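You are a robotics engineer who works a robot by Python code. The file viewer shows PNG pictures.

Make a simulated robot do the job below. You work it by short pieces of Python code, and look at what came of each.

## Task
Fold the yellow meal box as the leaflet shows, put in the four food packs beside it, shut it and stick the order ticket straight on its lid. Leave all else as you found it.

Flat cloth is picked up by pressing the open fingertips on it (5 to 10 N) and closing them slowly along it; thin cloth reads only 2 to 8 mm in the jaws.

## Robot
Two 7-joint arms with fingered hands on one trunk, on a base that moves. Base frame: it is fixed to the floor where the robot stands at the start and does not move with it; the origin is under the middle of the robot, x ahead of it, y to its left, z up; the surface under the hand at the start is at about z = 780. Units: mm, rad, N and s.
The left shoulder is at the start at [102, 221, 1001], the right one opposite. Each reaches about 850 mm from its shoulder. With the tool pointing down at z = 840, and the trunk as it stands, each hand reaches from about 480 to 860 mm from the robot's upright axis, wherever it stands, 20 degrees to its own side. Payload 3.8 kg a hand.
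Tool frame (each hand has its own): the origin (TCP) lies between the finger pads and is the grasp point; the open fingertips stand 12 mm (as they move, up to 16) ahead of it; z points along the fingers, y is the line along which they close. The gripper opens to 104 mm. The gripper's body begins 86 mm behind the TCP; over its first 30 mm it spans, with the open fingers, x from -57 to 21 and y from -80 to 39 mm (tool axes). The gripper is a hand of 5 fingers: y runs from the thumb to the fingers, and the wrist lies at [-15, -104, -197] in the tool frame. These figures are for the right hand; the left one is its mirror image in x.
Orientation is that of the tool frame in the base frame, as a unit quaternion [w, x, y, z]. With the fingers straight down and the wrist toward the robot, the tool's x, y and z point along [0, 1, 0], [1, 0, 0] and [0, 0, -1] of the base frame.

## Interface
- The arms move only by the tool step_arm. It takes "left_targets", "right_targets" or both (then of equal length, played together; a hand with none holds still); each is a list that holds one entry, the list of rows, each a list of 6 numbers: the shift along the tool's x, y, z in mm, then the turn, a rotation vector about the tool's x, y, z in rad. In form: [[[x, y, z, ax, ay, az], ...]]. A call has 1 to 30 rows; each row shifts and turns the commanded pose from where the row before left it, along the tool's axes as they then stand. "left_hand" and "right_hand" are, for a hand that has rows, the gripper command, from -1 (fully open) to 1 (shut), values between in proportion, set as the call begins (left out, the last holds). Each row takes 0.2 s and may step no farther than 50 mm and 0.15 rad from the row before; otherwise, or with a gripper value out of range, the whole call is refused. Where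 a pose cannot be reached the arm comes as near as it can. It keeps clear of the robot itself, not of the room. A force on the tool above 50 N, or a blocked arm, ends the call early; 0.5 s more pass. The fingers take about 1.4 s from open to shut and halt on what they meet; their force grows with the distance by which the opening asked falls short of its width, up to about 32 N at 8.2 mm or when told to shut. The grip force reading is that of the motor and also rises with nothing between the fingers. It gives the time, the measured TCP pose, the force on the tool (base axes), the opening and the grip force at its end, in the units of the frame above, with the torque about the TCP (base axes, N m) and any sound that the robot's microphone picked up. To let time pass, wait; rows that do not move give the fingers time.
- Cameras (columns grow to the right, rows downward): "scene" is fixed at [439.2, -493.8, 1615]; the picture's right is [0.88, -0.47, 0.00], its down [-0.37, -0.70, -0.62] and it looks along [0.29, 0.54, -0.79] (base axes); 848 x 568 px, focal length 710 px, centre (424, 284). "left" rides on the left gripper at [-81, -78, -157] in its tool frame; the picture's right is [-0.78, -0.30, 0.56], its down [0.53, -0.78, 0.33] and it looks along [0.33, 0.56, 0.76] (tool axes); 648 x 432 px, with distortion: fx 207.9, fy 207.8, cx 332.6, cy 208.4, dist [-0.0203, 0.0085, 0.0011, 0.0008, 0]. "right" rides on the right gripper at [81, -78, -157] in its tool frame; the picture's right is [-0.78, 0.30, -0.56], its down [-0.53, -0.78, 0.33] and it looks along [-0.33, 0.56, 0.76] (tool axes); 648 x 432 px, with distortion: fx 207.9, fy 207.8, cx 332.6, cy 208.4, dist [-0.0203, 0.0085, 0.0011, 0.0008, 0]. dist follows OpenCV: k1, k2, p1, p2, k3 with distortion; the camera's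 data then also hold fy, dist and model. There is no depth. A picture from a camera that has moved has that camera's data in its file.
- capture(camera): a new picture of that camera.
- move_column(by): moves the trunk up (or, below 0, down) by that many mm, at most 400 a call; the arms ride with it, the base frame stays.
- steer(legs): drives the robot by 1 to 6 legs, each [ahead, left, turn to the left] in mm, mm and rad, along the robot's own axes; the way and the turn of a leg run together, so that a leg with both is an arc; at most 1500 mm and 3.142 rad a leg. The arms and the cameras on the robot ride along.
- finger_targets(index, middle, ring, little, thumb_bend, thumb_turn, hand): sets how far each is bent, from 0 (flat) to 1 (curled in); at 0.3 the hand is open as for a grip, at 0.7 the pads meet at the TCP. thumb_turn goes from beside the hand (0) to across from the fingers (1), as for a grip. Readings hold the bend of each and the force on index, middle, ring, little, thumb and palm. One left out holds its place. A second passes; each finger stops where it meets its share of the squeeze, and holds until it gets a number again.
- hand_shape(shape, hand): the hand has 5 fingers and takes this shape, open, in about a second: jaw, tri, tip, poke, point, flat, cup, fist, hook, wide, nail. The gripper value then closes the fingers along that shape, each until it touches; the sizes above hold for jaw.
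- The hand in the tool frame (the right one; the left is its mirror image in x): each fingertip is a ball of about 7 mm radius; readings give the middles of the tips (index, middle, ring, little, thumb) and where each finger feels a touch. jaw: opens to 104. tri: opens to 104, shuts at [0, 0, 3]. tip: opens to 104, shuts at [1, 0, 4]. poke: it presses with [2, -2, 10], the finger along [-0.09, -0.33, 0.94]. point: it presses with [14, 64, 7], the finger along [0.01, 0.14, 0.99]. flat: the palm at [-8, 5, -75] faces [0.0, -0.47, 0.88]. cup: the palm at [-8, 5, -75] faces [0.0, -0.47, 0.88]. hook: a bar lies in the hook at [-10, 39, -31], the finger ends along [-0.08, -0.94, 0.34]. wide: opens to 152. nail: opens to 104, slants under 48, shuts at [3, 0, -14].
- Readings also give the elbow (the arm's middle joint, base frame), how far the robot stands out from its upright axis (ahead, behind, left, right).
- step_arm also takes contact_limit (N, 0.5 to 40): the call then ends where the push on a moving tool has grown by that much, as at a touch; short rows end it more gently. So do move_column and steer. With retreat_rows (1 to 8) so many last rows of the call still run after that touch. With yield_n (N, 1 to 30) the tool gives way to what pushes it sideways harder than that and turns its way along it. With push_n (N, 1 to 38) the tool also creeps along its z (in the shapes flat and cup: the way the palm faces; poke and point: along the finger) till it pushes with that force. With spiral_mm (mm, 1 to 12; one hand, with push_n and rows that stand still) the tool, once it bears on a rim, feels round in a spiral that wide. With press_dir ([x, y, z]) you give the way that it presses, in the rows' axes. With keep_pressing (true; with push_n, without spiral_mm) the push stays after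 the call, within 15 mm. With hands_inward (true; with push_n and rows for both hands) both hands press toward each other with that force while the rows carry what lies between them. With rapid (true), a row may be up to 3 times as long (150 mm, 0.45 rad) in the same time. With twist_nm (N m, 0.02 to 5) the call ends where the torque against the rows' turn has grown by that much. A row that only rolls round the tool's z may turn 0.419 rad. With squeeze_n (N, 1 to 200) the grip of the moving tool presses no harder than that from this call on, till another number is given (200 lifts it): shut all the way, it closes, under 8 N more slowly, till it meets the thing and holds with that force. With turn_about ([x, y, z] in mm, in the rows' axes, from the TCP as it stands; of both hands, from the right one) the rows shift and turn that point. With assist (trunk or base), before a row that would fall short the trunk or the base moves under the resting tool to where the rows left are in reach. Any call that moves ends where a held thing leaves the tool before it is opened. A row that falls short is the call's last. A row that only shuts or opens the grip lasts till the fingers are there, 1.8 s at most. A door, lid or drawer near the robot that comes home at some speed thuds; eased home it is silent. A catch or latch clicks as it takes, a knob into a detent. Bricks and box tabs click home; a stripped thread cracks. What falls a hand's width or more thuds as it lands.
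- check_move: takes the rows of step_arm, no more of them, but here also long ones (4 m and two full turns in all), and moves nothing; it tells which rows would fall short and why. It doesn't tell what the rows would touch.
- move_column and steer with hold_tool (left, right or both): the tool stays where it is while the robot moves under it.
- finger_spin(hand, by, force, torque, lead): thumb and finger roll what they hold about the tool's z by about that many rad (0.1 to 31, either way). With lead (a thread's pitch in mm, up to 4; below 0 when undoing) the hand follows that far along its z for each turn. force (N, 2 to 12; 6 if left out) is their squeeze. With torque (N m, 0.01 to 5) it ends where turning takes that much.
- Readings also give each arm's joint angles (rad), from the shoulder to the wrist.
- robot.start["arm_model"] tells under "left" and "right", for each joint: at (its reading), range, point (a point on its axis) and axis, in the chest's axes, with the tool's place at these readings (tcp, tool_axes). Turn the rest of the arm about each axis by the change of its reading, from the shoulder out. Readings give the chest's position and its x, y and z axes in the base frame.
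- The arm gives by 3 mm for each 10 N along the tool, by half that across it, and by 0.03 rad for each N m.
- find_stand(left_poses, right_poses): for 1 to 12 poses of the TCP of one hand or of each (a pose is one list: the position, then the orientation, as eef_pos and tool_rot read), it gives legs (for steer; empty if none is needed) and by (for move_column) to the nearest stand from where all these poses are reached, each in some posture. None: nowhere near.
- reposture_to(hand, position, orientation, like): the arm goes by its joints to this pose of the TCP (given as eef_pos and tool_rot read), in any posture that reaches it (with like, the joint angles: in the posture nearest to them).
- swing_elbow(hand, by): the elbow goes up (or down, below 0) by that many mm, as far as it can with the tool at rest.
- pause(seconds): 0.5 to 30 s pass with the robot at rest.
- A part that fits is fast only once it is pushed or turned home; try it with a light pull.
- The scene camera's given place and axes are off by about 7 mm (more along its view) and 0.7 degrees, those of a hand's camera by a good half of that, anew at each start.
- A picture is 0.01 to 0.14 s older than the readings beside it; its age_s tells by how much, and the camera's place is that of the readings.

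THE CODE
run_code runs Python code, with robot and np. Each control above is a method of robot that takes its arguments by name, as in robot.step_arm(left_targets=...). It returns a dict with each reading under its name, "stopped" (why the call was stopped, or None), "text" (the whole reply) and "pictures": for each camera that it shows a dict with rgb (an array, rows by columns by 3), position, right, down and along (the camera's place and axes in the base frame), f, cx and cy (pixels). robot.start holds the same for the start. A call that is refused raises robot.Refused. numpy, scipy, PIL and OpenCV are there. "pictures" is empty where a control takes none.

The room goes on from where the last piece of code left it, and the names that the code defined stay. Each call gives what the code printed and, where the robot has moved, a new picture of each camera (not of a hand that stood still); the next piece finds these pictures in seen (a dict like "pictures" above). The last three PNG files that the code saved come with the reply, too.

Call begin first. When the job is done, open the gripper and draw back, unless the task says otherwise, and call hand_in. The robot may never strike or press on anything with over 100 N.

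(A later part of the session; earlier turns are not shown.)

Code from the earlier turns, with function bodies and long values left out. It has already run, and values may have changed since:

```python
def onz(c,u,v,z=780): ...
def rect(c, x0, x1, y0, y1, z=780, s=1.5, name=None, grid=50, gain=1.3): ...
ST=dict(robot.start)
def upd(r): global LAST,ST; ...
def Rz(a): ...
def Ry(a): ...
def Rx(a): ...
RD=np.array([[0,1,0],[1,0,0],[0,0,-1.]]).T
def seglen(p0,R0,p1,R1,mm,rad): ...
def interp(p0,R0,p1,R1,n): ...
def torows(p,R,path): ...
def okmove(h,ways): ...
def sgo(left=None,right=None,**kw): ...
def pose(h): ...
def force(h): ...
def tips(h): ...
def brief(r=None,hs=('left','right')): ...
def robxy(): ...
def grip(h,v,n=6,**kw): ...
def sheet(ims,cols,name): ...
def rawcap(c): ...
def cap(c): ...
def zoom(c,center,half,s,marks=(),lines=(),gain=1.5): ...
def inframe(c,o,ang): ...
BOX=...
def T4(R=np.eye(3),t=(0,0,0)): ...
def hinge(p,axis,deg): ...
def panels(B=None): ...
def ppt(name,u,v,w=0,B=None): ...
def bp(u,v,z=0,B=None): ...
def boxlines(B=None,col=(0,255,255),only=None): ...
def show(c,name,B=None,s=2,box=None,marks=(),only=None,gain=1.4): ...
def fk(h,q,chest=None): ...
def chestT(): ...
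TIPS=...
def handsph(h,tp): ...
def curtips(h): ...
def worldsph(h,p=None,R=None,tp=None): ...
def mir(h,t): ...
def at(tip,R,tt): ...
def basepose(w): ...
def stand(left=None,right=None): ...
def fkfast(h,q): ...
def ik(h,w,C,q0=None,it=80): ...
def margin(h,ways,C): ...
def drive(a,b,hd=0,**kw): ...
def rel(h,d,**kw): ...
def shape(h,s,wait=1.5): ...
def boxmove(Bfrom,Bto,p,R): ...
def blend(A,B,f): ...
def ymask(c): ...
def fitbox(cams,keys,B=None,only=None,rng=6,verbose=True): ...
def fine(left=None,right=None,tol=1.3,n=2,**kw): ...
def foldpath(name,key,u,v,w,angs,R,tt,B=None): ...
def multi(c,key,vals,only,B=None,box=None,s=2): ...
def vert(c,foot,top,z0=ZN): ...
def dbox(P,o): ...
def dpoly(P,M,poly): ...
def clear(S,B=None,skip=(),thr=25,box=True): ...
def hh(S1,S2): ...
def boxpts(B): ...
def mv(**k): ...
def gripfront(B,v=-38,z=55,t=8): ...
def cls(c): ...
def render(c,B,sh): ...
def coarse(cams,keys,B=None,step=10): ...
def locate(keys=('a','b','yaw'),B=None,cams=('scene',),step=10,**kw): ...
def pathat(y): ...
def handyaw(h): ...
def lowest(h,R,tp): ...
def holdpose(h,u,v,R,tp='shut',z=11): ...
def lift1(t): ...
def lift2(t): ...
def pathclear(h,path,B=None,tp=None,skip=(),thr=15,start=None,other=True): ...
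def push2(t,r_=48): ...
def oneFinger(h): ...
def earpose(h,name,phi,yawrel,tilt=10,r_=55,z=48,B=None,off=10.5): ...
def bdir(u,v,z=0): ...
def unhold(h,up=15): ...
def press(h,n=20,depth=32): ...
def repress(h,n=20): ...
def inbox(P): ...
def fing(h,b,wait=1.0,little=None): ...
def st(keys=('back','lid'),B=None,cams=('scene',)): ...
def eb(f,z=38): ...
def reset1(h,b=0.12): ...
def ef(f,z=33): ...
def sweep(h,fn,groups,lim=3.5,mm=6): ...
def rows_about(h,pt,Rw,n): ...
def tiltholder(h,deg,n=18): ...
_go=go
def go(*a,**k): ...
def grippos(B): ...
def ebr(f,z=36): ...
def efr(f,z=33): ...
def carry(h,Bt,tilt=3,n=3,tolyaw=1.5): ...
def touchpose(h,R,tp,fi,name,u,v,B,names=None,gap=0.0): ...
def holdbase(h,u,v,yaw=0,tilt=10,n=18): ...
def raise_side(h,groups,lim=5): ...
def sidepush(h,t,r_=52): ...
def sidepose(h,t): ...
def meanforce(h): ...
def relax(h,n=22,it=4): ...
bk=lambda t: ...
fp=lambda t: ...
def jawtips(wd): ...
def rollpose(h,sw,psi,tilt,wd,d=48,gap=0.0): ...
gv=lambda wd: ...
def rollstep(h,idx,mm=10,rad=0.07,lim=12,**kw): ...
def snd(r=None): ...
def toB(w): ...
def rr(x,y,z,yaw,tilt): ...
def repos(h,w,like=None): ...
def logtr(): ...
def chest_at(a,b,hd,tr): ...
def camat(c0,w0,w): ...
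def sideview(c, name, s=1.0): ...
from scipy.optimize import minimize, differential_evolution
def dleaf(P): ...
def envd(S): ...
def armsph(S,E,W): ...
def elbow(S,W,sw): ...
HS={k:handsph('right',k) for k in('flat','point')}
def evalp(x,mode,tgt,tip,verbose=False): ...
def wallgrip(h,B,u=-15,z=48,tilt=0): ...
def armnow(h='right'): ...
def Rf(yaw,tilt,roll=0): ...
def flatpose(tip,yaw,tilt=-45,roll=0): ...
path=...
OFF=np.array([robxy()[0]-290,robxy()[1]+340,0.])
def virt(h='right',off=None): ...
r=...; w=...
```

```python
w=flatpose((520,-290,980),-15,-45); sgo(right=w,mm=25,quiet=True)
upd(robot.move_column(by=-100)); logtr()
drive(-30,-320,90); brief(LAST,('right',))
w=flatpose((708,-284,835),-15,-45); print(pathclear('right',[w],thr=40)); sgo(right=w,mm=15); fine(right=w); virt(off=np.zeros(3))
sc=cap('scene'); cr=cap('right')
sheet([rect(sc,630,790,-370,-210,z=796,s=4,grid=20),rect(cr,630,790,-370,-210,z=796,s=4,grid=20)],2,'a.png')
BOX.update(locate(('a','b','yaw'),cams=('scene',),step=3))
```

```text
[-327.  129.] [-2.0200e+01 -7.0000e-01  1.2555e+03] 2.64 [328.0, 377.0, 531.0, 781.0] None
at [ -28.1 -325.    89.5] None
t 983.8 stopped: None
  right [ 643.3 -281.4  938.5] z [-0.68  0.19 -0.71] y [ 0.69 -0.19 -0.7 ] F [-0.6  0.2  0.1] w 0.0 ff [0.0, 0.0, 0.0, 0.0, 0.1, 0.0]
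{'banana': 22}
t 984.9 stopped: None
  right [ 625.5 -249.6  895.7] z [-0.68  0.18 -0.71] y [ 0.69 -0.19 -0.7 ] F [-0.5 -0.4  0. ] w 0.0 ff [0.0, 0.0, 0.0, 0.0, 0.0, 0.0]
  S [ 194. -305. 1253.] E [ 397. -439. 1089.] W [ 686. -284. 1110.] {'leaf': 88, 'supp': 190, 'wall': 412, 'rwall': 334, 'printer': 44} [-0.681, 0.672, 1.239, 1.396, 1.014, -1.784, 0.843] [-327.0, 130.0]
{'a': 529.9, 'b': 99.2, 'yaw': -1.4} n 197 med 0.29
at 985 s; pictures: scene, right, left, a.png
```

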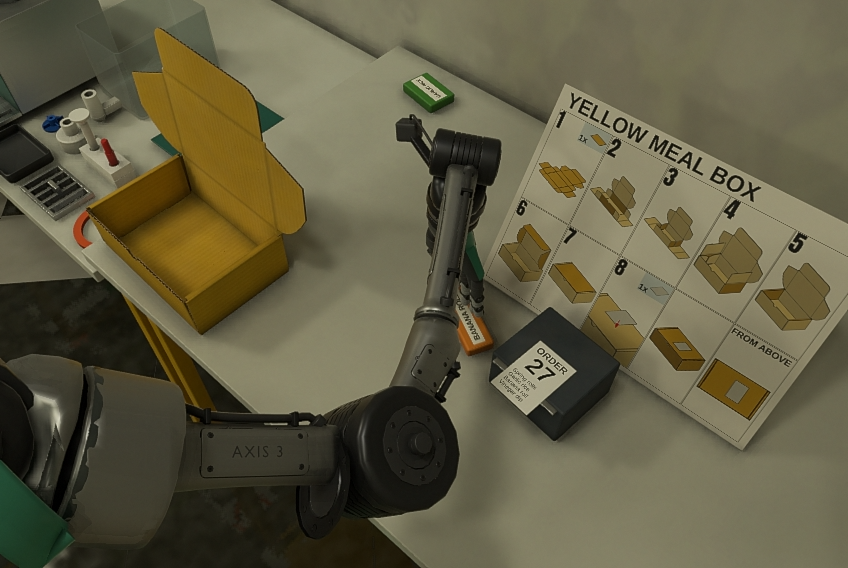

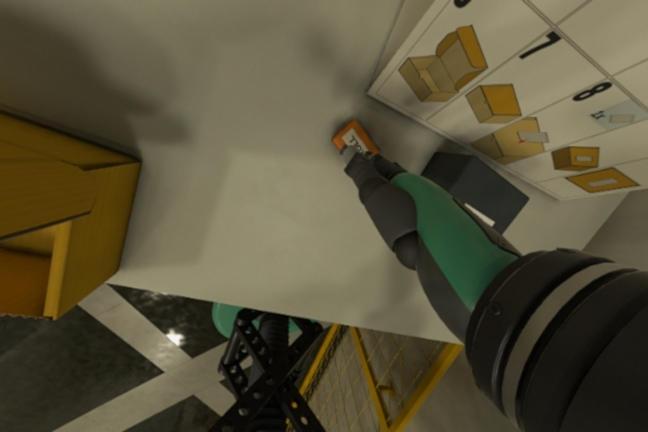

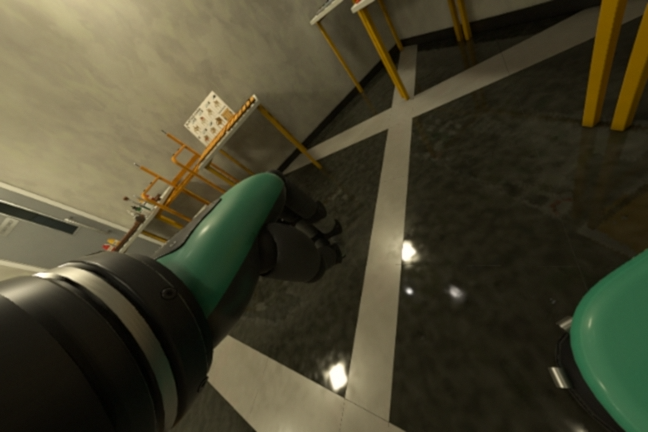

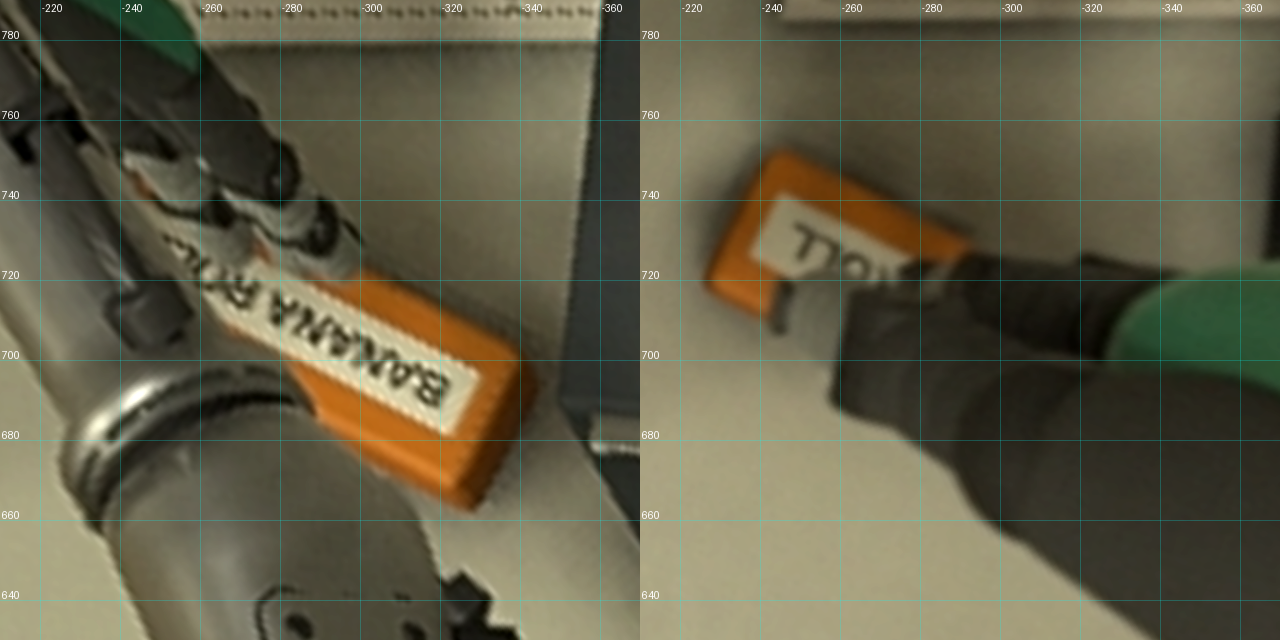

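```python
def touchdown(h,depth=45,lim=2,step=3):
    p,R=pose(h); r=upd(robot.step_arm(**{h+'_targets':[torows(p,R,interp(p,R,p+[0,0,-depth],R,int(depth/step)))]},contact_limit=lim)); brief(r,(h,)); print('  tips',np.round(tips(h)[:3],1).tolist()); return r
def dragby(h,d,n=3,step=5,**kw):
    p,R=pose(h); d=np.array(d,float); k=max(1,int(np.ceil(np.linalg.norm(d)/step)))
    r=upd(robot.step_arm(**{h+'_targets':[[[0]*6]*2+[[float(x) for x in R.T@d/k]+[0,0,0]]*k]},push_n=n,press_dir=[float(x) for x in R.T@np.array([0,0,-1.])],**kw)); brief(r,(h,)); print('  tips',np.round(tips(h)[:3],1).tolist()); return r
r=touchdown('right')
if r['stopped']: dragby('right',[0,50,0],3)
sc=cap('scene'); cr=cap('right')
sheet([rect(sc,630,790,-350,-150,z=796,s=3,grid=20),rect(cr,630,790,-350,-150,z=796,s=3,grid=20)],2,'a.png')
```

```text
t 988.5 stopped: stopped in row 13 (right hand): the force on the tool changed by as much as was asked; the commanded pose now lies on the row's line, as far along as the tool got
  right [ 627.5 -251.8  865.9] z [-0.68  0.19 -0.71] y [ 0.68 -0.18 -0.71] F [-0.6 -0.3  0.6] w 0.0 ff [0.0, 0.9, 0.0, 0.1, 0.0, 0.1]
  > stopped in row 13 (right hand): the force on the tool changed by as much as was asked; the commanded pose now lies on the row's line, as far along as the tool got
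  tips [[712.4, -261.9, 815.6], [710.3, -285.1, 804.5], [701.3, -306.3, 814.6]]
t 991.4 stopped: None
  right [ 627.1 -203.1  865.4] z [-0.68  0.18 -0.71] y [ 0.69 -0.19 -0.7 ] F [-0.  -0.6  2.9] w 0.0 ff [0.0, 3.5, 0.1, 0.0, 0.0, 0.1]
  tips [[712.3, -213.6, 815.7], [709.7, -235.5, 805.5], [701.2, -257.9, 814.8]]
at 991 s; pictures: scene, right, a.png
```

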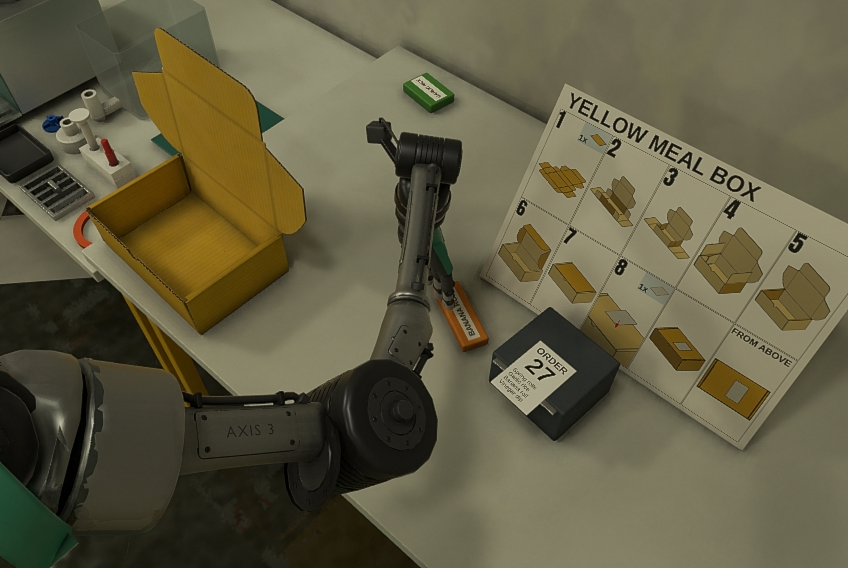

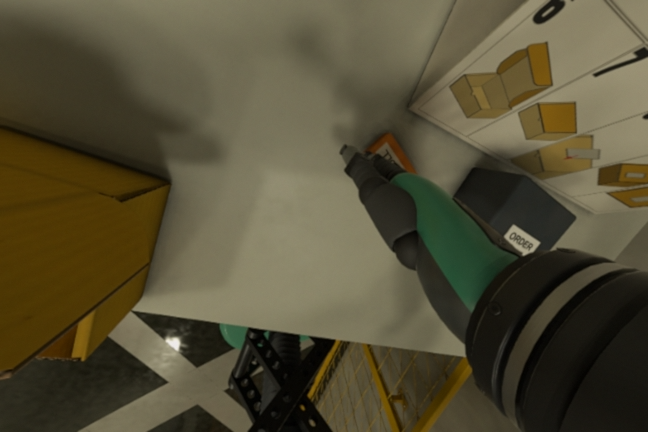

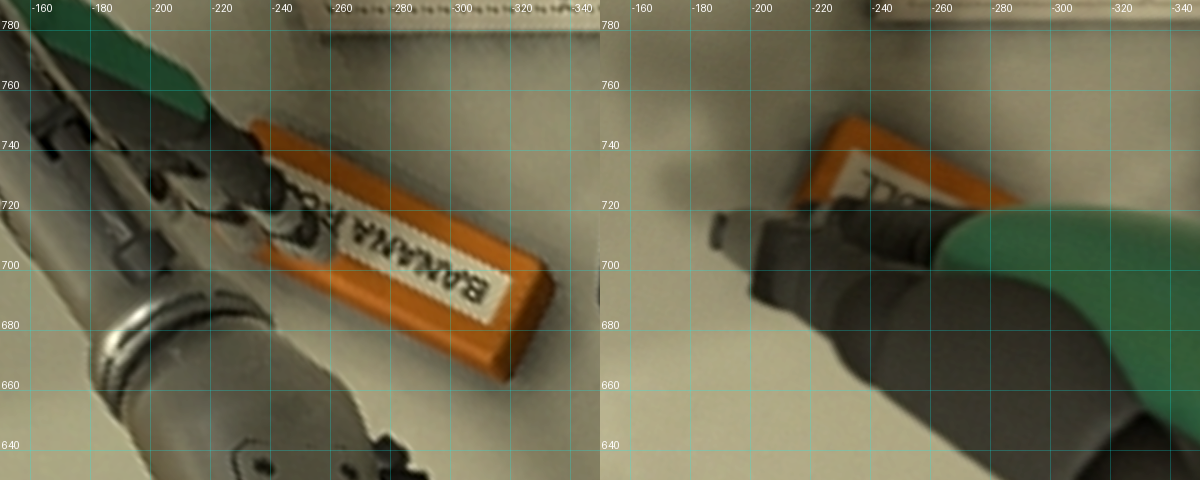

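```python
p,R=pose('right'); go(right=(p+[0,0,45],R),mm=10,quiet=True)
w=flatpose((735,-160,900),-15,-45); print(pathclear('right',[w],thr=50)); sgo(right=w,mm=20); virt(off=np.zeros(3))
upd(robot.move_column(by=25)); 
drive(200,-330,90); virt(off=np.zeros(3)); print(clear(worldsph('right'),thr=60))
cr=cap('right'); show(cr,'a.png',False,s=2,gain=1.8)
```

```text
{'banana': 43}
t 994.2 stopped: None
  right [ 652.2 -130.4  959.4] z [-0.68  0.19 -0.7 ] y [ 0.68 -0.18 -0.71] F [-0.1  0.6  0.8] w 0.0 ff [0.0, 0.1, 0.0, 0.0, 0.0, 0.0]
  ! right off by 4.3 mm 0.3 deg
  S [ 194. -304. 1255.] E [ 452. -356. 1123.] W [ 712. -162. 1175.] {'leaf': 124, 'supp': 213, 'wall': 386, 'rwall': 417, 'printer': 178} [-0.424, 0.986, 1.038, 1.215, 1.03, -1.861, 1.005] [-326.0, 130.0]
at [ 196.5 -331.4   90. ] None
  S [ 420. -312. 1278.] E [ 661. -319. 1110.] W [ 937. -161. 1196.] {'leaf': 50, 'supp': 123, 'wall': 161, 'rwall': 454, 'printer': 206} [-0.098, 0.878, 1.054, 1.206, 0.663, -2.004, 0.864] [-351.0, 105.0]
{'leaflet': 51}
at 997 s; pictures: scene, right, left, a.png
```

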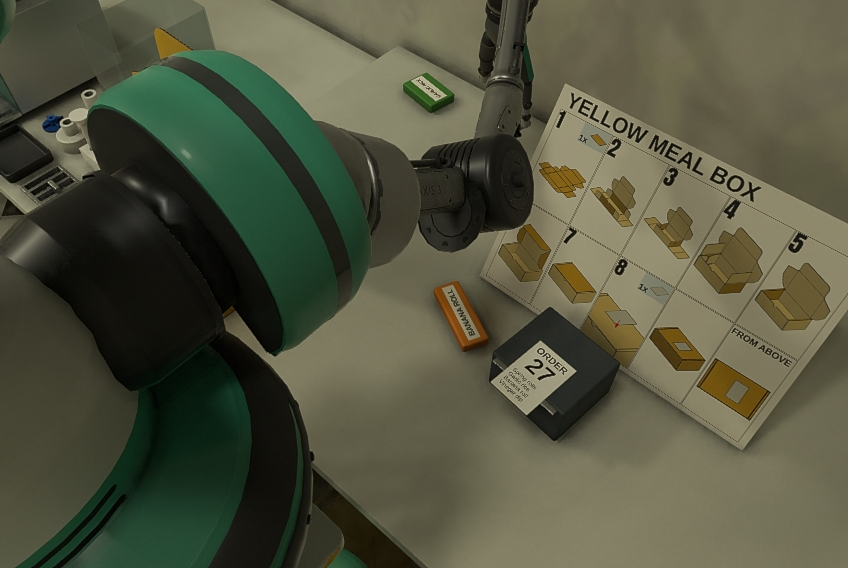

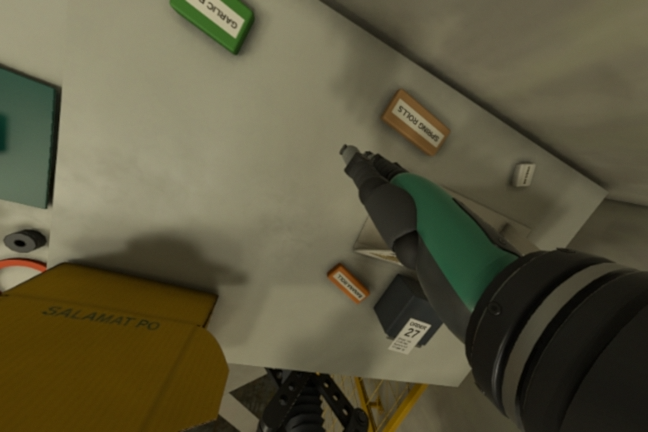

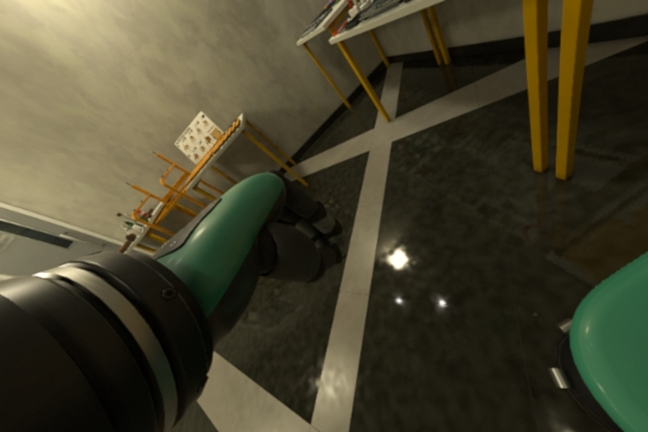

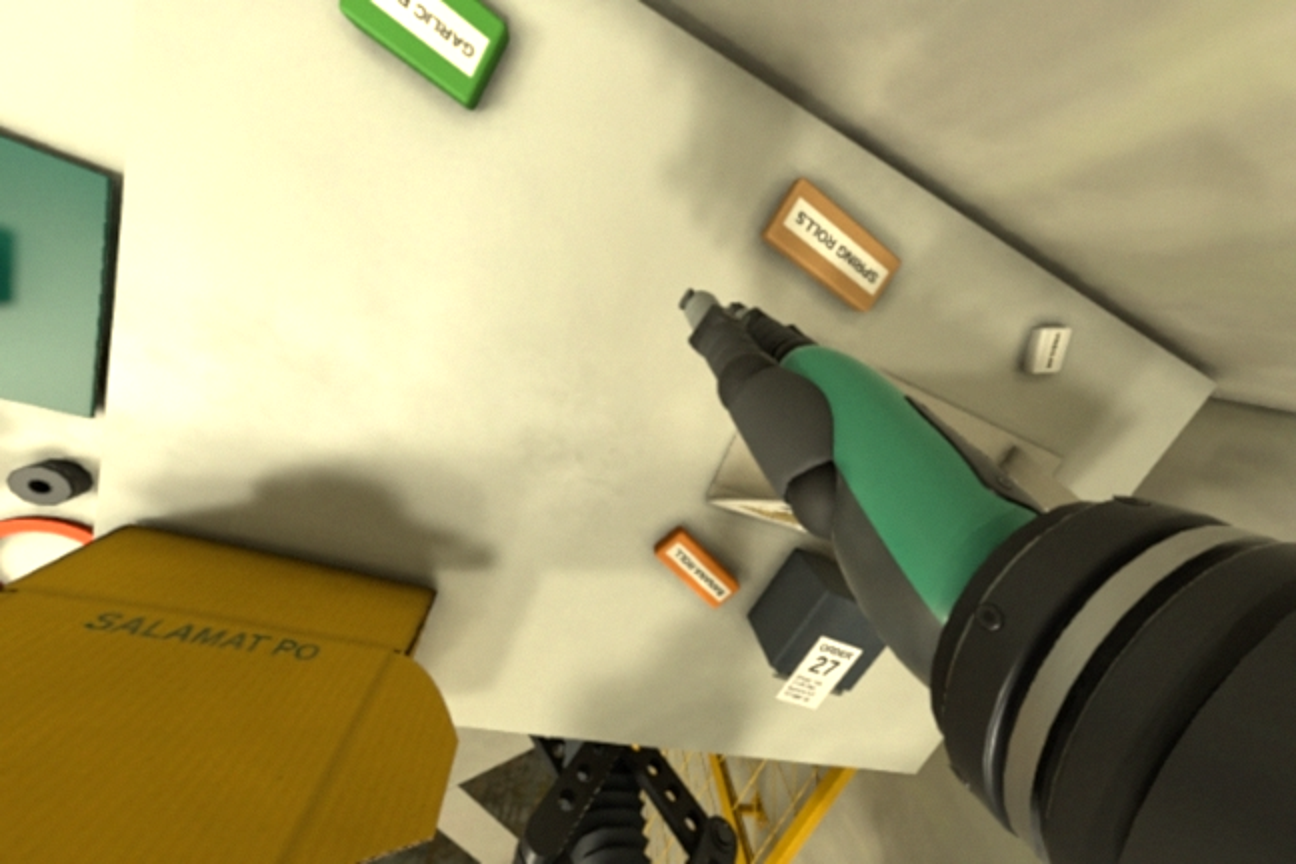

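```python
CV1=cr
sheet([rect(cr,940,1160,-700,-160,z=797.5,s=2.4,grid=20,gain=1.7),rect(cr,940,1160,-700,-160,z=780,s=2.4,grid=20,gain=1.7)],1,'a.png')
rect(cr,990,1150,10,170,z=797.5,s=4,grid=20,name='b.png')
print(np.round(cr['position']))
```

```text
[ 952.  -56. 1154.]
at 997 s; pictures: a.png, b.png
```

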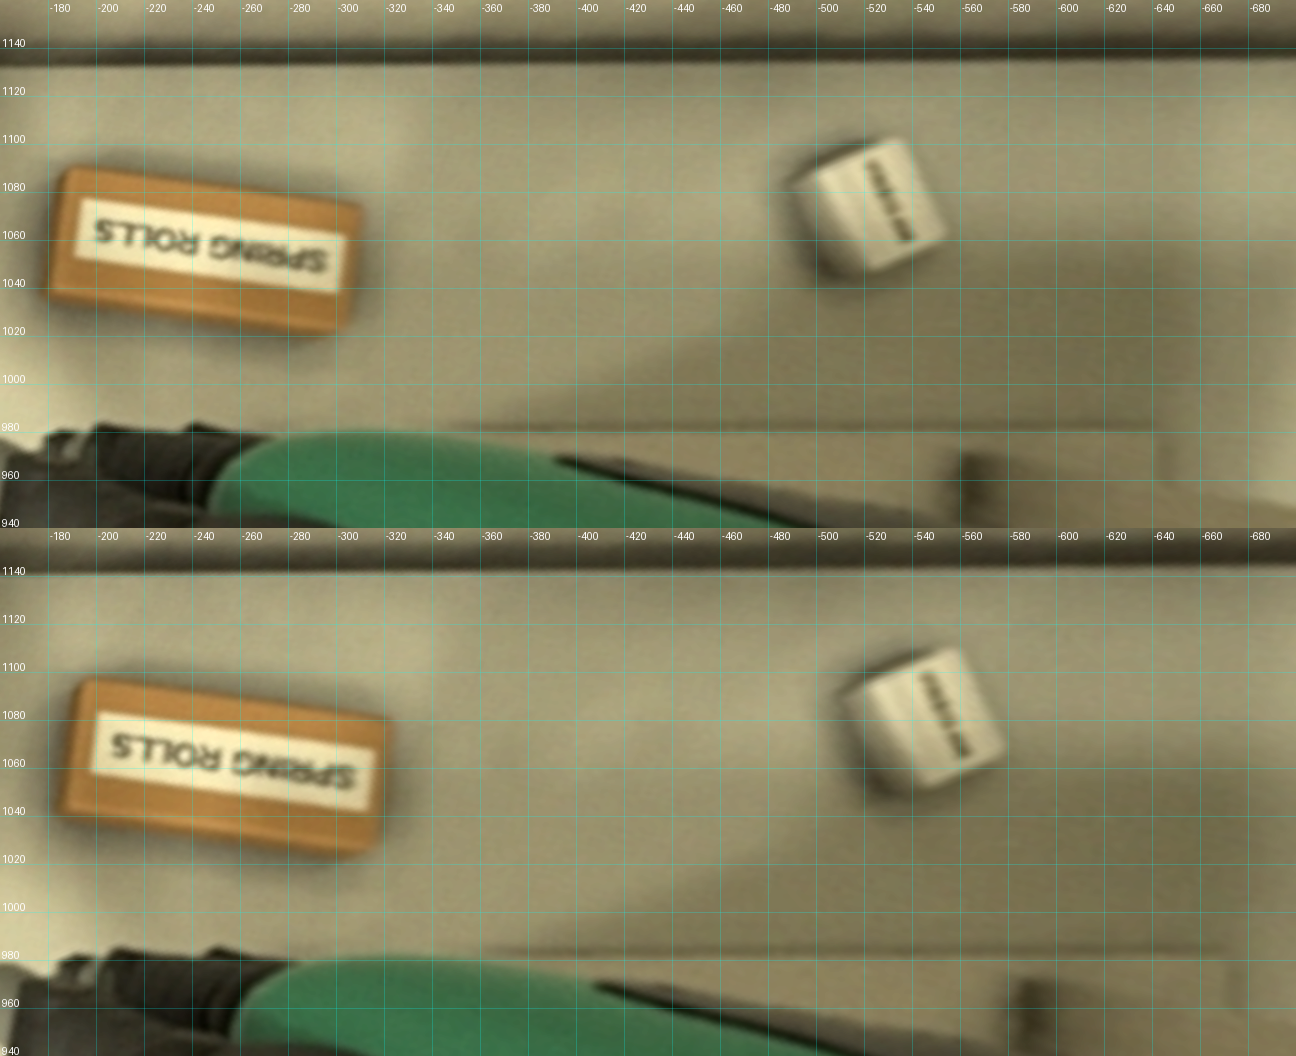

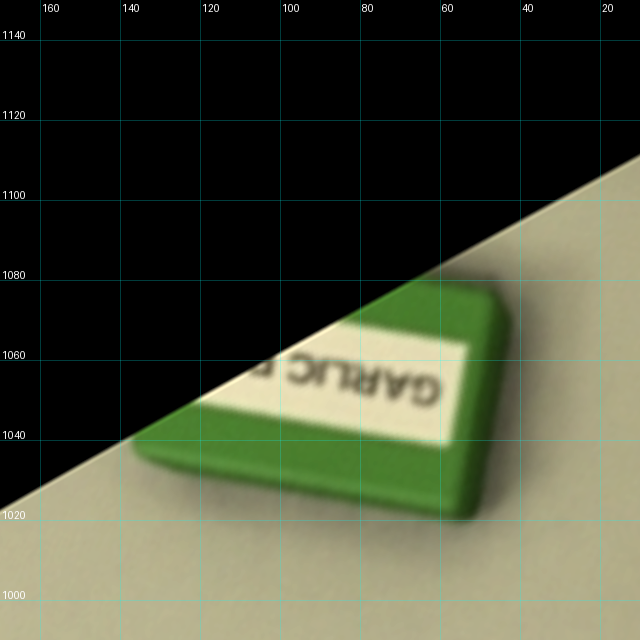

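```python
PK={'spring':dict(c=(1057,-245),L=126,W=55,yaw=-7.5),'rice':dict(c=(1057,92),L=85,W=55,yaw=-9.5),'dip':dict(c=(1075,-527),L=45,W=40,yaw=-64),'banana':dict(c=(709,-275),L=106,W=36,yaw=-26)}
def armsph(S,E,W):
    t=np.linspace(0,1,9)[:,None]
    return np.r_[np.c_[S+(E-S)*t,[80,72,68,62,42,38,38,50,66]],np.c_[E+(W-E)*t,[66,45,40,36,26,24,24,30,48]]]
for k in HS: HS[k][-4]=[85,-84,-166,25]
def envd(S):
    P=S[:,:3]; r=S[:,3]
    return {'leaf':(dleaf(P)-r).min(),'supp':(dbox(P,(860,974,-595,-328,780,930))-r).min(),'wall':(1150-P[:,0]-r).min(),'rwall':(P[:,1]+825-r).min(),'printer':(dbox(P,(615,785,-512,-372,780,858))-r).min()}
def allclear(h='right',skip=(),show_=True):
    S,E,W=armnow(h); H=worldsph(h); H[-4,3]=25; A=armsph(S,E,W)
    d={'a_'+k:v for k,v in envd(A).items()}; d.update({'h_'+k:v for k,v in envd(H).items()})
    for n,(M,P) in panels().items():
        if n in('lid','tuck','dR','dL','sR','front'): d['a_'+n]=(dpoly(A[:,:3],M,P)-A[:,3]).min(); d['h_'+n]=(dpoly(H[:,:3],M,P)-H[:,3]).min()
    d={k:round(float(v)) for k,v in sorted(d.items(),key=lambda kv:kv[1]) if k not in skip}
    if show_: print('  E',np.round(E),'W',np.round(W),'L',round(np.linalg.norm(W-S)),{k:v for k,v in d.items() if v<70},np.round(ST[h+'_joint angles'],2).tolist())
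    return min(d.values())
def ggo(ways,h='right',seg=45,thr=14,skip=(),mm=15,verbose=True,**kw):
    if isinstance(ways,tuple): ways=[ways]
    m=okmove(h,ways)
    if m: raise RuntimeError(m)
    cur=pose(h)
    for w in ways:
        w=(np.array(w[0],float),w[1]); n=max(1,int(np.ceil(seglen(*cur,*w,seg,0.25))))
        for q in interp(*cur,*w,n):
            r=_go(**{h:q},mm=mm,quiet=True,**kw); c=allclear(h,skip,verbose)
            if r['stopped'] or c<thr: raise RuntimeError(f'guard: {c} {r["stopped"]}')
        cur=w
allclear()
def ev2(x,v=False):
    yaw,tilt,roll,sz=x
    return max(evalp([yaw,tilt,roll,sw,-365,sz,503],'flat',(1078,-560,789),(-11,106,-18),v) for sw in(-120,))
for yw in (-45,-55,-64):
    r=differential_evolution(lambda x:ev2([yw,*x]),[(-55,-20),(-8,8),(1200,1385)],maxiter=25,popsize=10,seed=1,polish=False); ev2([yw,*r.x],True)
# base outline from the stored overhead view
a,b,t=robxy(); rect(CV1,-200,500,-800,100,z=250,s=1,grid=100,name='a.png',gain=2.2)
```

```text
E [ 661. -319. 1110.] W [ 937. -161. 1196.] L 545 {'h_leaf': 50} [-0.1, 0.88, 1.05, 1.21, 0.66, -2.0, 0.86]
[ -45.  -37.   -4. -120. -365. 1296.  503.] {'leaf': 21, 'supp': 41, 'wall': 21, 'rwall': 236, 'printer': 226, 'reach': 21, 'table': 43, 'j6': 80} W [1040. -511. 1058.] E [ 724. -492. 1150.] L 605
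[ -55.  -36.    7. -120. -365. 1332.  503.] {'leaf': 18, 'supp': 30, 'wall': 18, 'rwall': 243, 'printer': 231, 'reach': 18, 'table': 43, 'j6': 101} W [1020. -523. 1056.] E [ 713. -493. 1171.] L 607
[ -64.  -31.    7. -120. -365. 1352.  503.] {'leaf': 14, 'supp': 27, 'wall': 14, 'rwall': 253, 'printer': 228, 'reach': 14, 'table': 43, 'j6': 114} W [1015. -493. 1049.] E [ 714. -477. 1181.] L 608
at 997 s; pictures: a.png
```

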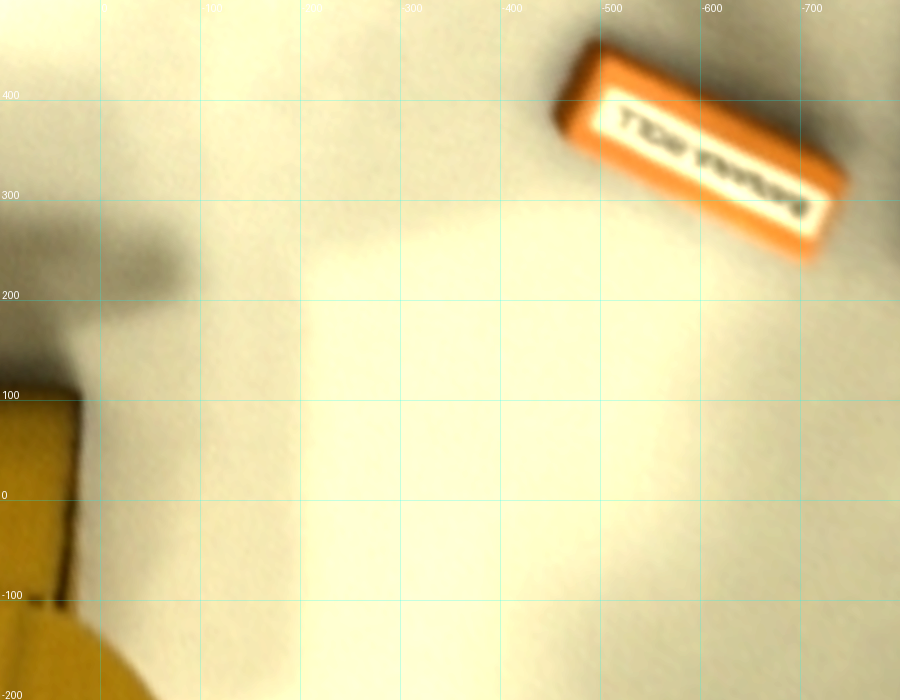

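```python
shape('right','jaw',0.5)
ggo((np.array([880,-90,930.]),Rf(0,-5,0)),seg=60,mm=20,rh=gv(80),squeeze_n=14)
upd(robot.move_column(by=-70,hold_tool='right')); logtr(); allclear()
t0=LAST['time']; drive(255,-262,90); print(LAST['time']-t0); allclear()
cr=cap('right'); show(cr,'a.png',False,s=2,gain=1.6)
```

```text
E [ 644. -342. 1097.] W [ 886. -137. 1187.] L 510 {} [-0.22, 0.81, 0.99, 1.42, 0.62, -1.84, 0.91]
  ! right off by 3.5 mm 0.5 deg
  E [ 629. -360. 1083.] W [ 841. -122. 1168.] L 479 {} [-0.3, 0.74, 0.92, 1.58, 0.49, -1.7, 0.93]
  E [ 619. -377. 1077.] W [ 792. -103. 1135.] L 454 {} [-0.38, 0.69, 0.8, 1.7, 0.31, -1.52, 1.02]
[-281.  175.] [-5.6000e+00  4.0000e-01  1.2127e+03] 4.57 [328.0, 373.0, 531.0, 761.0] None
  E [ 633. -369. 1025.] W [ 793. -103. 1137.] L 430 {} [-0.37, 0.75, 0.95, 1.81, 0.39, -1.68, 0.97]
at [ 253.5 -262.7   90. ] None
1.6000000000000227
  E [ 693. -298. 1023.] W [ 853.  -33. 1134.] L 430 {} [-0.37, 0.75, 0.95, 1.81, 0.39, -1.68, 0.97]
at 1005 s; pictures: scene, right, left, a.png
```

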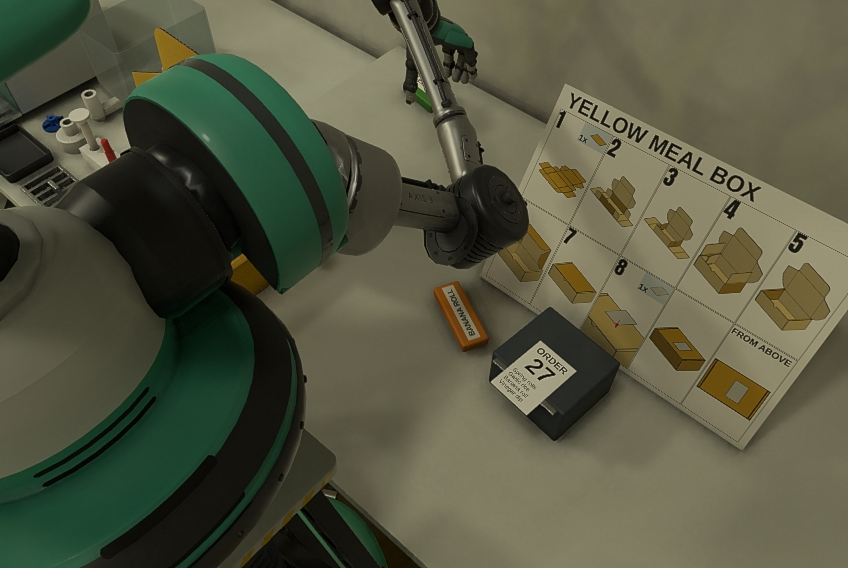

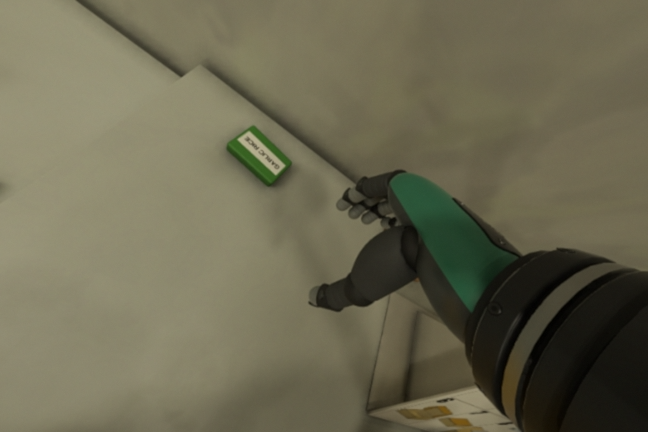

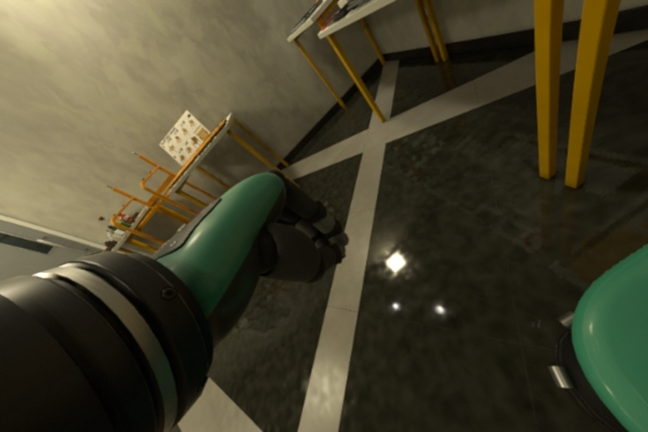

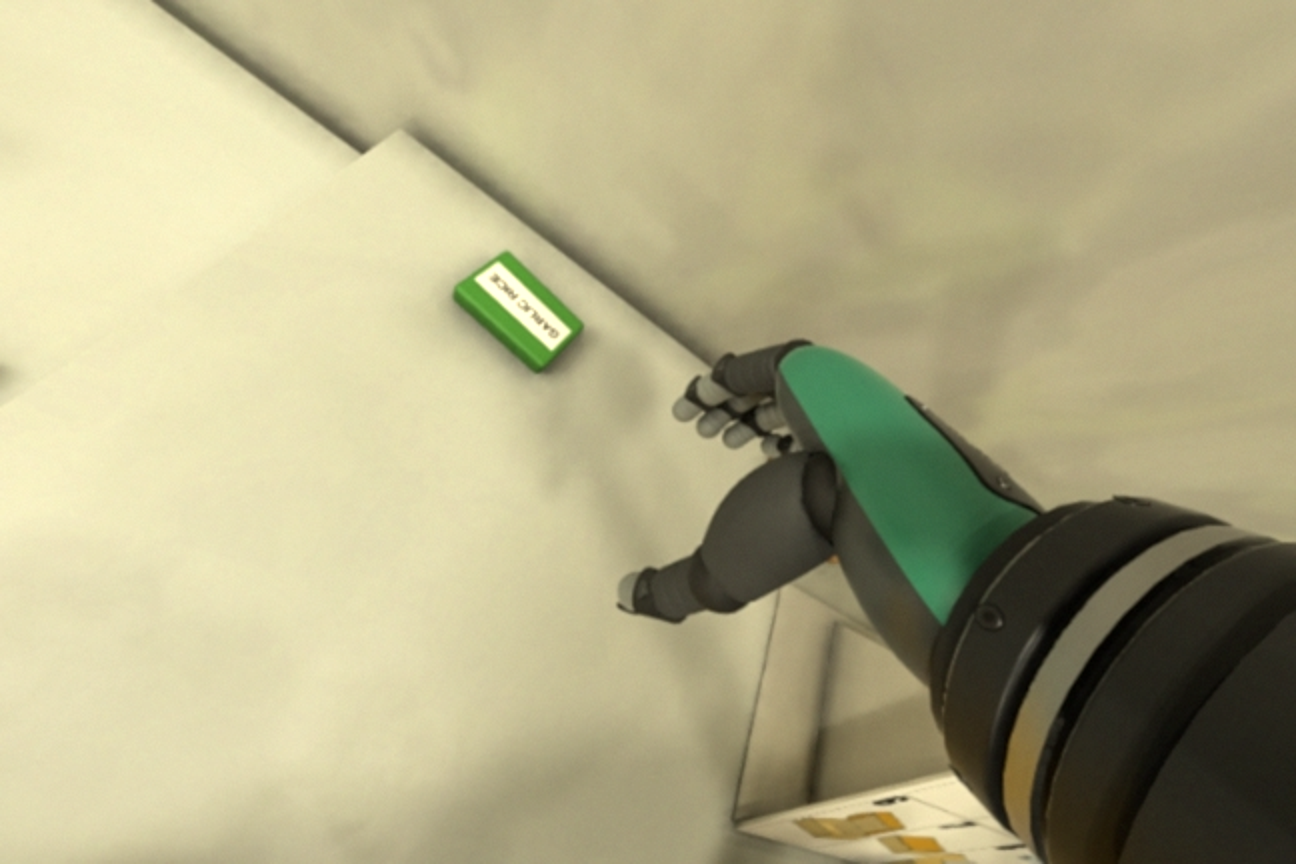

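```python
sc=cap('scene'); show(sc,'a.png',False,s=6,box=(260,400,440,568),gain=2.6,marks=[(np.array([422,b,780.]),2,(255,0,0)) for b in range(-560,-300,20)]+[(np.array([robxy()[0]+112,b,z]),2,(0,255,255)) for b in range(-460,-300,20) for z in (765.,)])
print([np.round(onz(sc,335,462,z)) for z in (930,955,980)])
rect(cr,990,1150,10,170,z=797,s=5,grid=20,name='b.png')
```

```text
[array([ 406., -355.,  930.]), array([ 400., -365.,  955.]), array([ 394., -374.,  980.])]
at 1005 s; pictures: a.png, b.png
```

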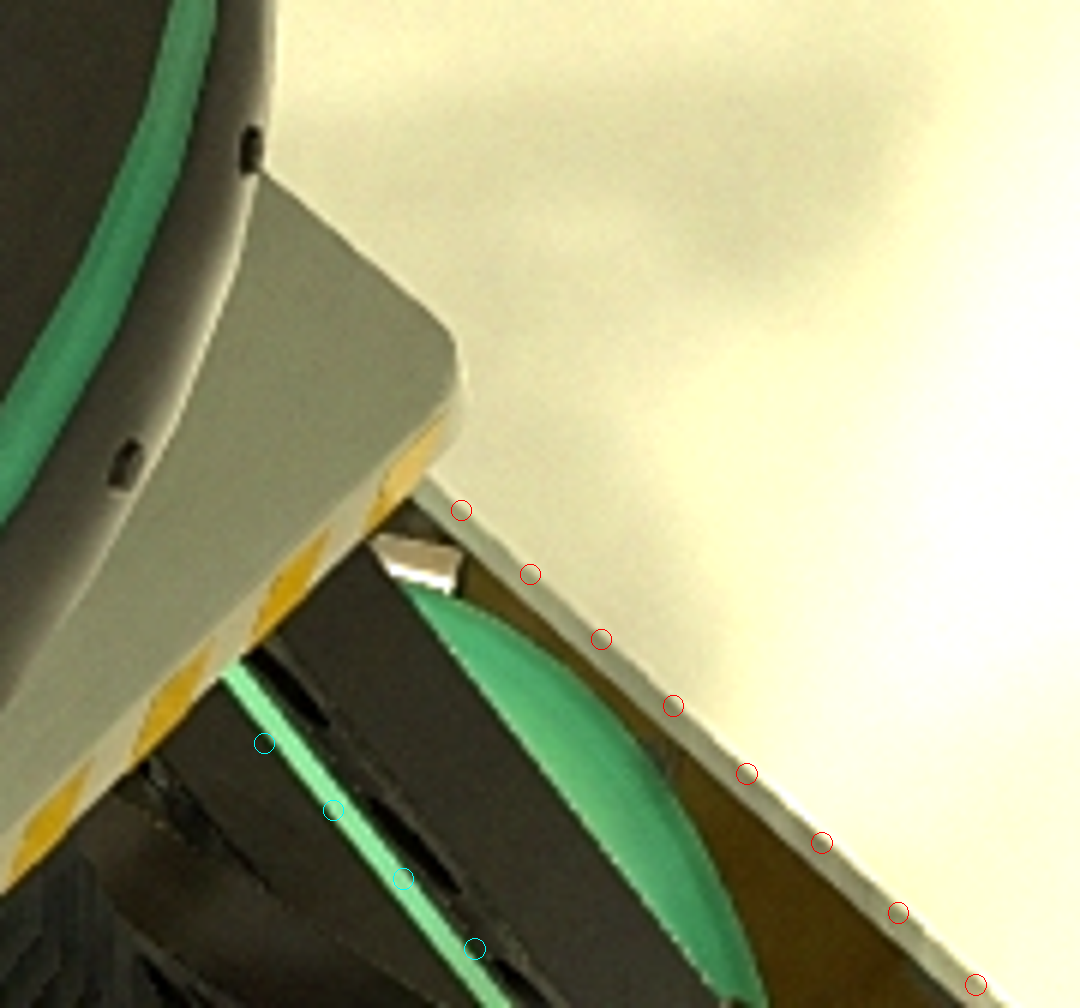

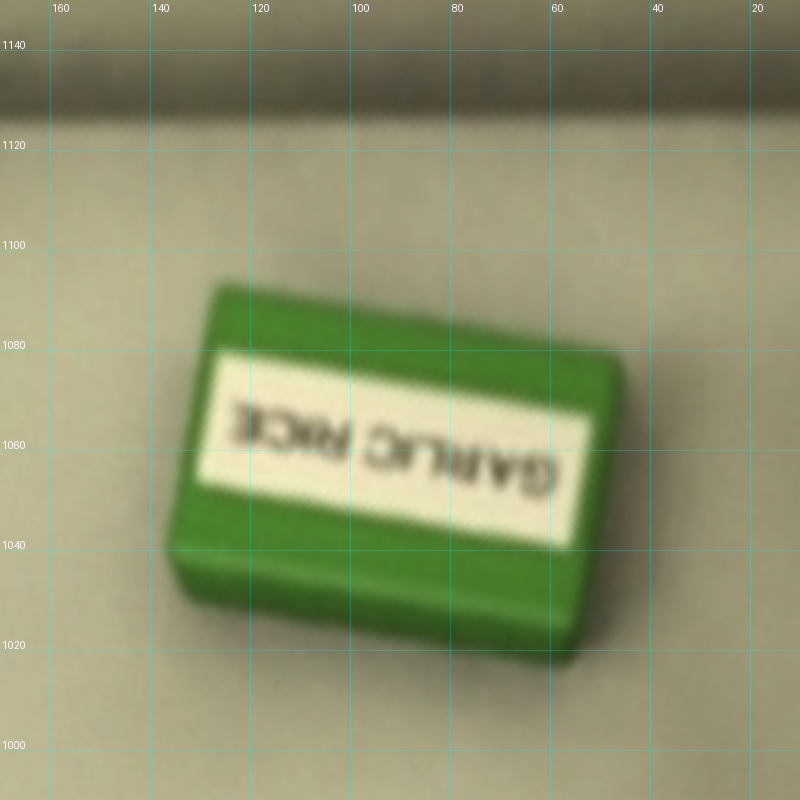

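```python
drive(271,-232,90); allclear()
PK['rice']['c']=(1059,91)
def graspose(n,z=795,dy=0,roll=0,dx=0,flip=0):
    k=PK[n]; R=Rf(k['yaw']+dy+flip,0,roll); c=np.array([*k['c'],z],float)+Rz(k['yaw']+flip)@np.array([0,dx,0]); return (c,R)
w=graspose('rice',835,dy=4,roll=7,dx=4)
print(okmove('right',[w,graspose('rice',792,dy=4,roll=7,dx=4)]))
ggo(w,seg=60,mm=18); fine(right=w)
cr=cap('right'); rect(cr,980,1150,0,180,z=797,s=4.5,grid=20,name='b.png'); print(np.round(tips('right')))
```

```text
at [ 253.2 -263.1   90. ] stopped in leg 1: the robot was blocked (the scanner: something stands in the base's way); the commanded pose is now the measured one
  E [ 692. -301. 1025.] W [ 852.  -36. 1136.] L 430 {} [-0.37, 0.75, 0.95, 1.81, 0.39, -1.68, 0.97]
None
  E [ 702. -277. 1029.] W [ 879.  -12. 1111.] L 469 {} [-0.28, 0.81, 0.84, 1.63, 0.36, -1.56, 1.01]
  E [ 711. -249. 1036.] W [ 903.   15. 1085.] L 508 {} [-0.16, 0.87, 0.7, 1.43, 0.33, -1.43, 1.06]
  E [ 717. -213. 1043.] W [ 927.   40. 1056.] L 548 {'h_wall': 54} [0.03, 0.92, 0.53, 1.18, 0.3, -1.28, 1.1]
  E [ 717. -165. 1057.] W [ 952.   65. 1030.] L 588 {'h_wall': 25} [0.32, 0.94, 0.33, 0.86, 0.24, -1.1, 1.09]
[[1107.  100.  832.]
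 [1105.   83.  830.]
 [1104.   67.  832.]
 [1102.   49.  844.]
 [1011.  103.  832.]]
at 1013 s; pictures: scene, right, b.png
```

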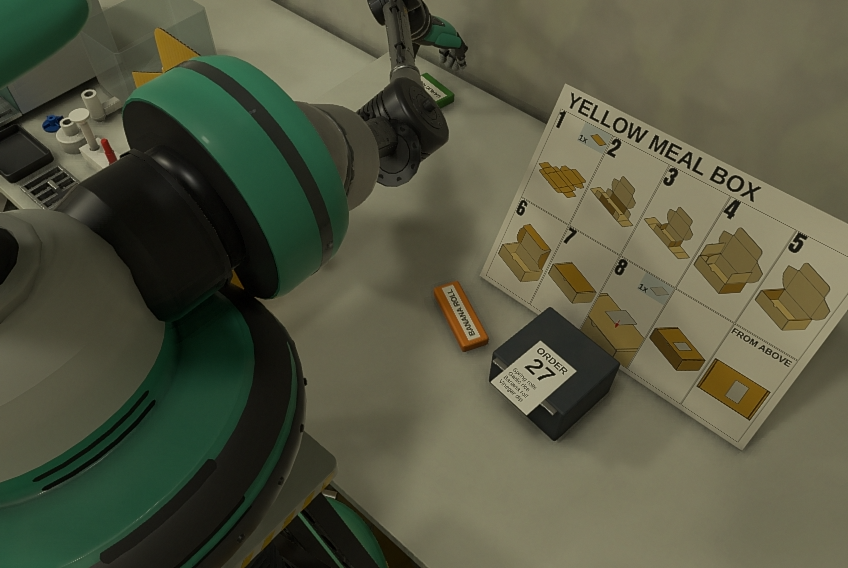

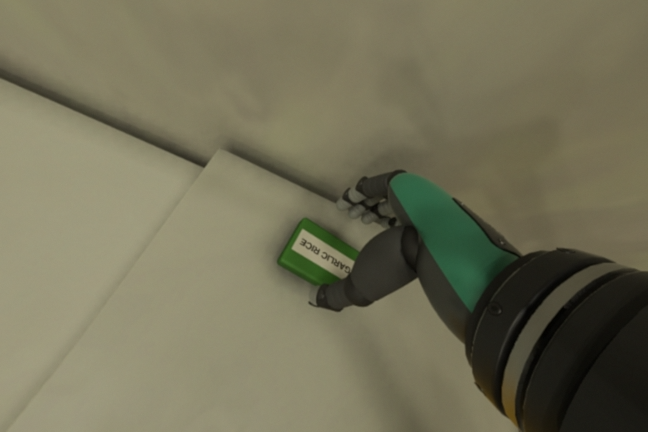

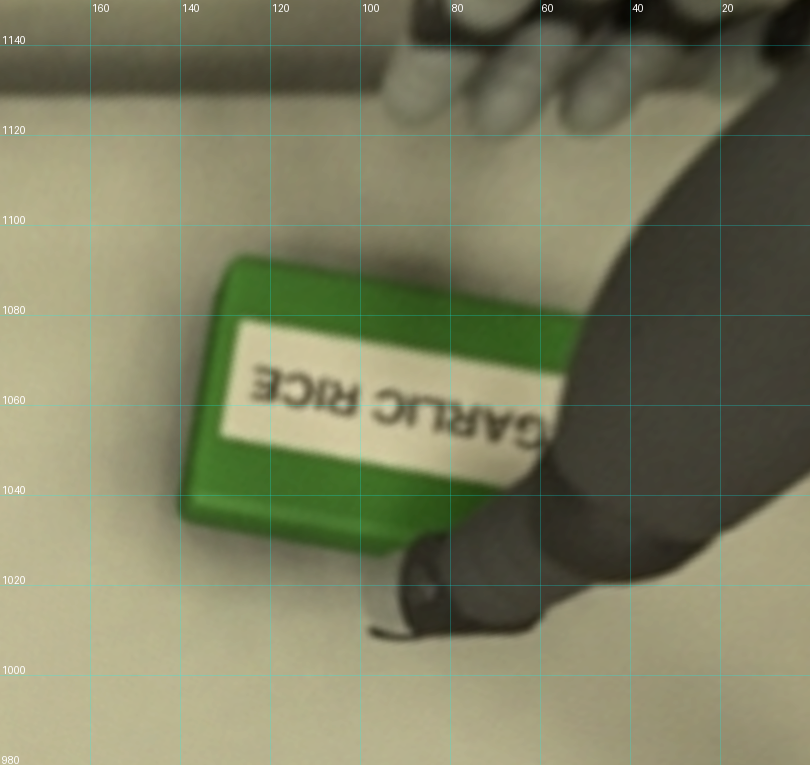

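```python
def pick(h='right',depth=48,sq=14,up=2.0):
    r=touchdown(h,depth,lim=2.5,step=3)
    if r['stopped']:
        p,R=pose(h); upd(robot.step_arm(**{h+'_targets':[[[float(x) for x in R.T@np.array([0,0,up])]+[0,0,0]]+[[0]*6]]}))
    print('  tips z',np.round(tips(h)[:,2],1),np.round(force(h),1))
    r=grip(h,1,8,squeeze_n=sq); brief(r,(h,)); print('  tips',np.round(tips(h),1).tolist())
pick()
p,R=pose('right'); go(right=(p+[0,0,25],R),mm=6); upd(robot.pause(seconds=0.7)); brief(LAST,('right',))
show(cap('right'),'a.png',False,s=4,box=(220,120,480,340))
```

```text
t 1017.1 stopped: stopped in row 16 (right hand): the force on the tool changed by as much as was asked; the commanded pose now lies on the row's line, as far along as the tool got
  right [1060.8   94.   792.7] z [ 0.01  0.12 -0.99] y [ 0.99 -0.1   0.  ] F [-1.3 -1.3  1.2] w 79.7 ff [0.0, 1.5, 0.1, 0.0, 0.0, 0.0]
  > stops so far: 1
  > stopped in row 16 (right hand): the force on the tool changed by as much as was asked; the commanded pose now lies on the row's line, as far along as the tool got
  tips [[1108.1, 96.0, 789.5], [1106.3, 79.4, 787.7], [1106.0, 62.8, 790.1]]
  tips z [791.2 789.3 791.7 803.4 791.9] [0.4 0.4 0.3]
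t 1020.3 stopped: None
  right [1059.4   93.7  794.7] z [ 0.01  0.12 -0.99] y [ 0.99 -0.1  -0.  ] F [1.  0.1 0.5] w 50.2 ff [7.3, 4.0, 2.1, 0.4, 13.8, 0.0]
  > stops so far: 1
  tips [[1092.1, 96.5, 790.9], [1088.8, 80.9, 789.3], [1086.9, 64.7, 790.9], [1082.0, 47.4, 800.9], [1024.0, 98.9, 792.0]]
t 1021.7 stopped: None
  right [1059.    94.5  820. ] z [ 0.01  0.12 -0.99] y [ 0.99 -0.1  -0.  ] F [ 0.3 -0.2 -0.5] w 49.8 ff [7.0, 4.0, 2.4, 0.9, 14.4, 0.0]
  > stops so far: 1
t 1022.4 stopped: None
  right [1059.1   94.6  819.9] z [ 0.01  0.12 -0.99] y [ 0.99 -0.1  -0.  ] F [ 0.7  0.7 -1.1] w 49.8 ff [7.0, 4.0, 2.5, 1.0, 14.4, 0.0]
  > stops so far: 1
at 1022 s; pictures: scene, right, a.png
```

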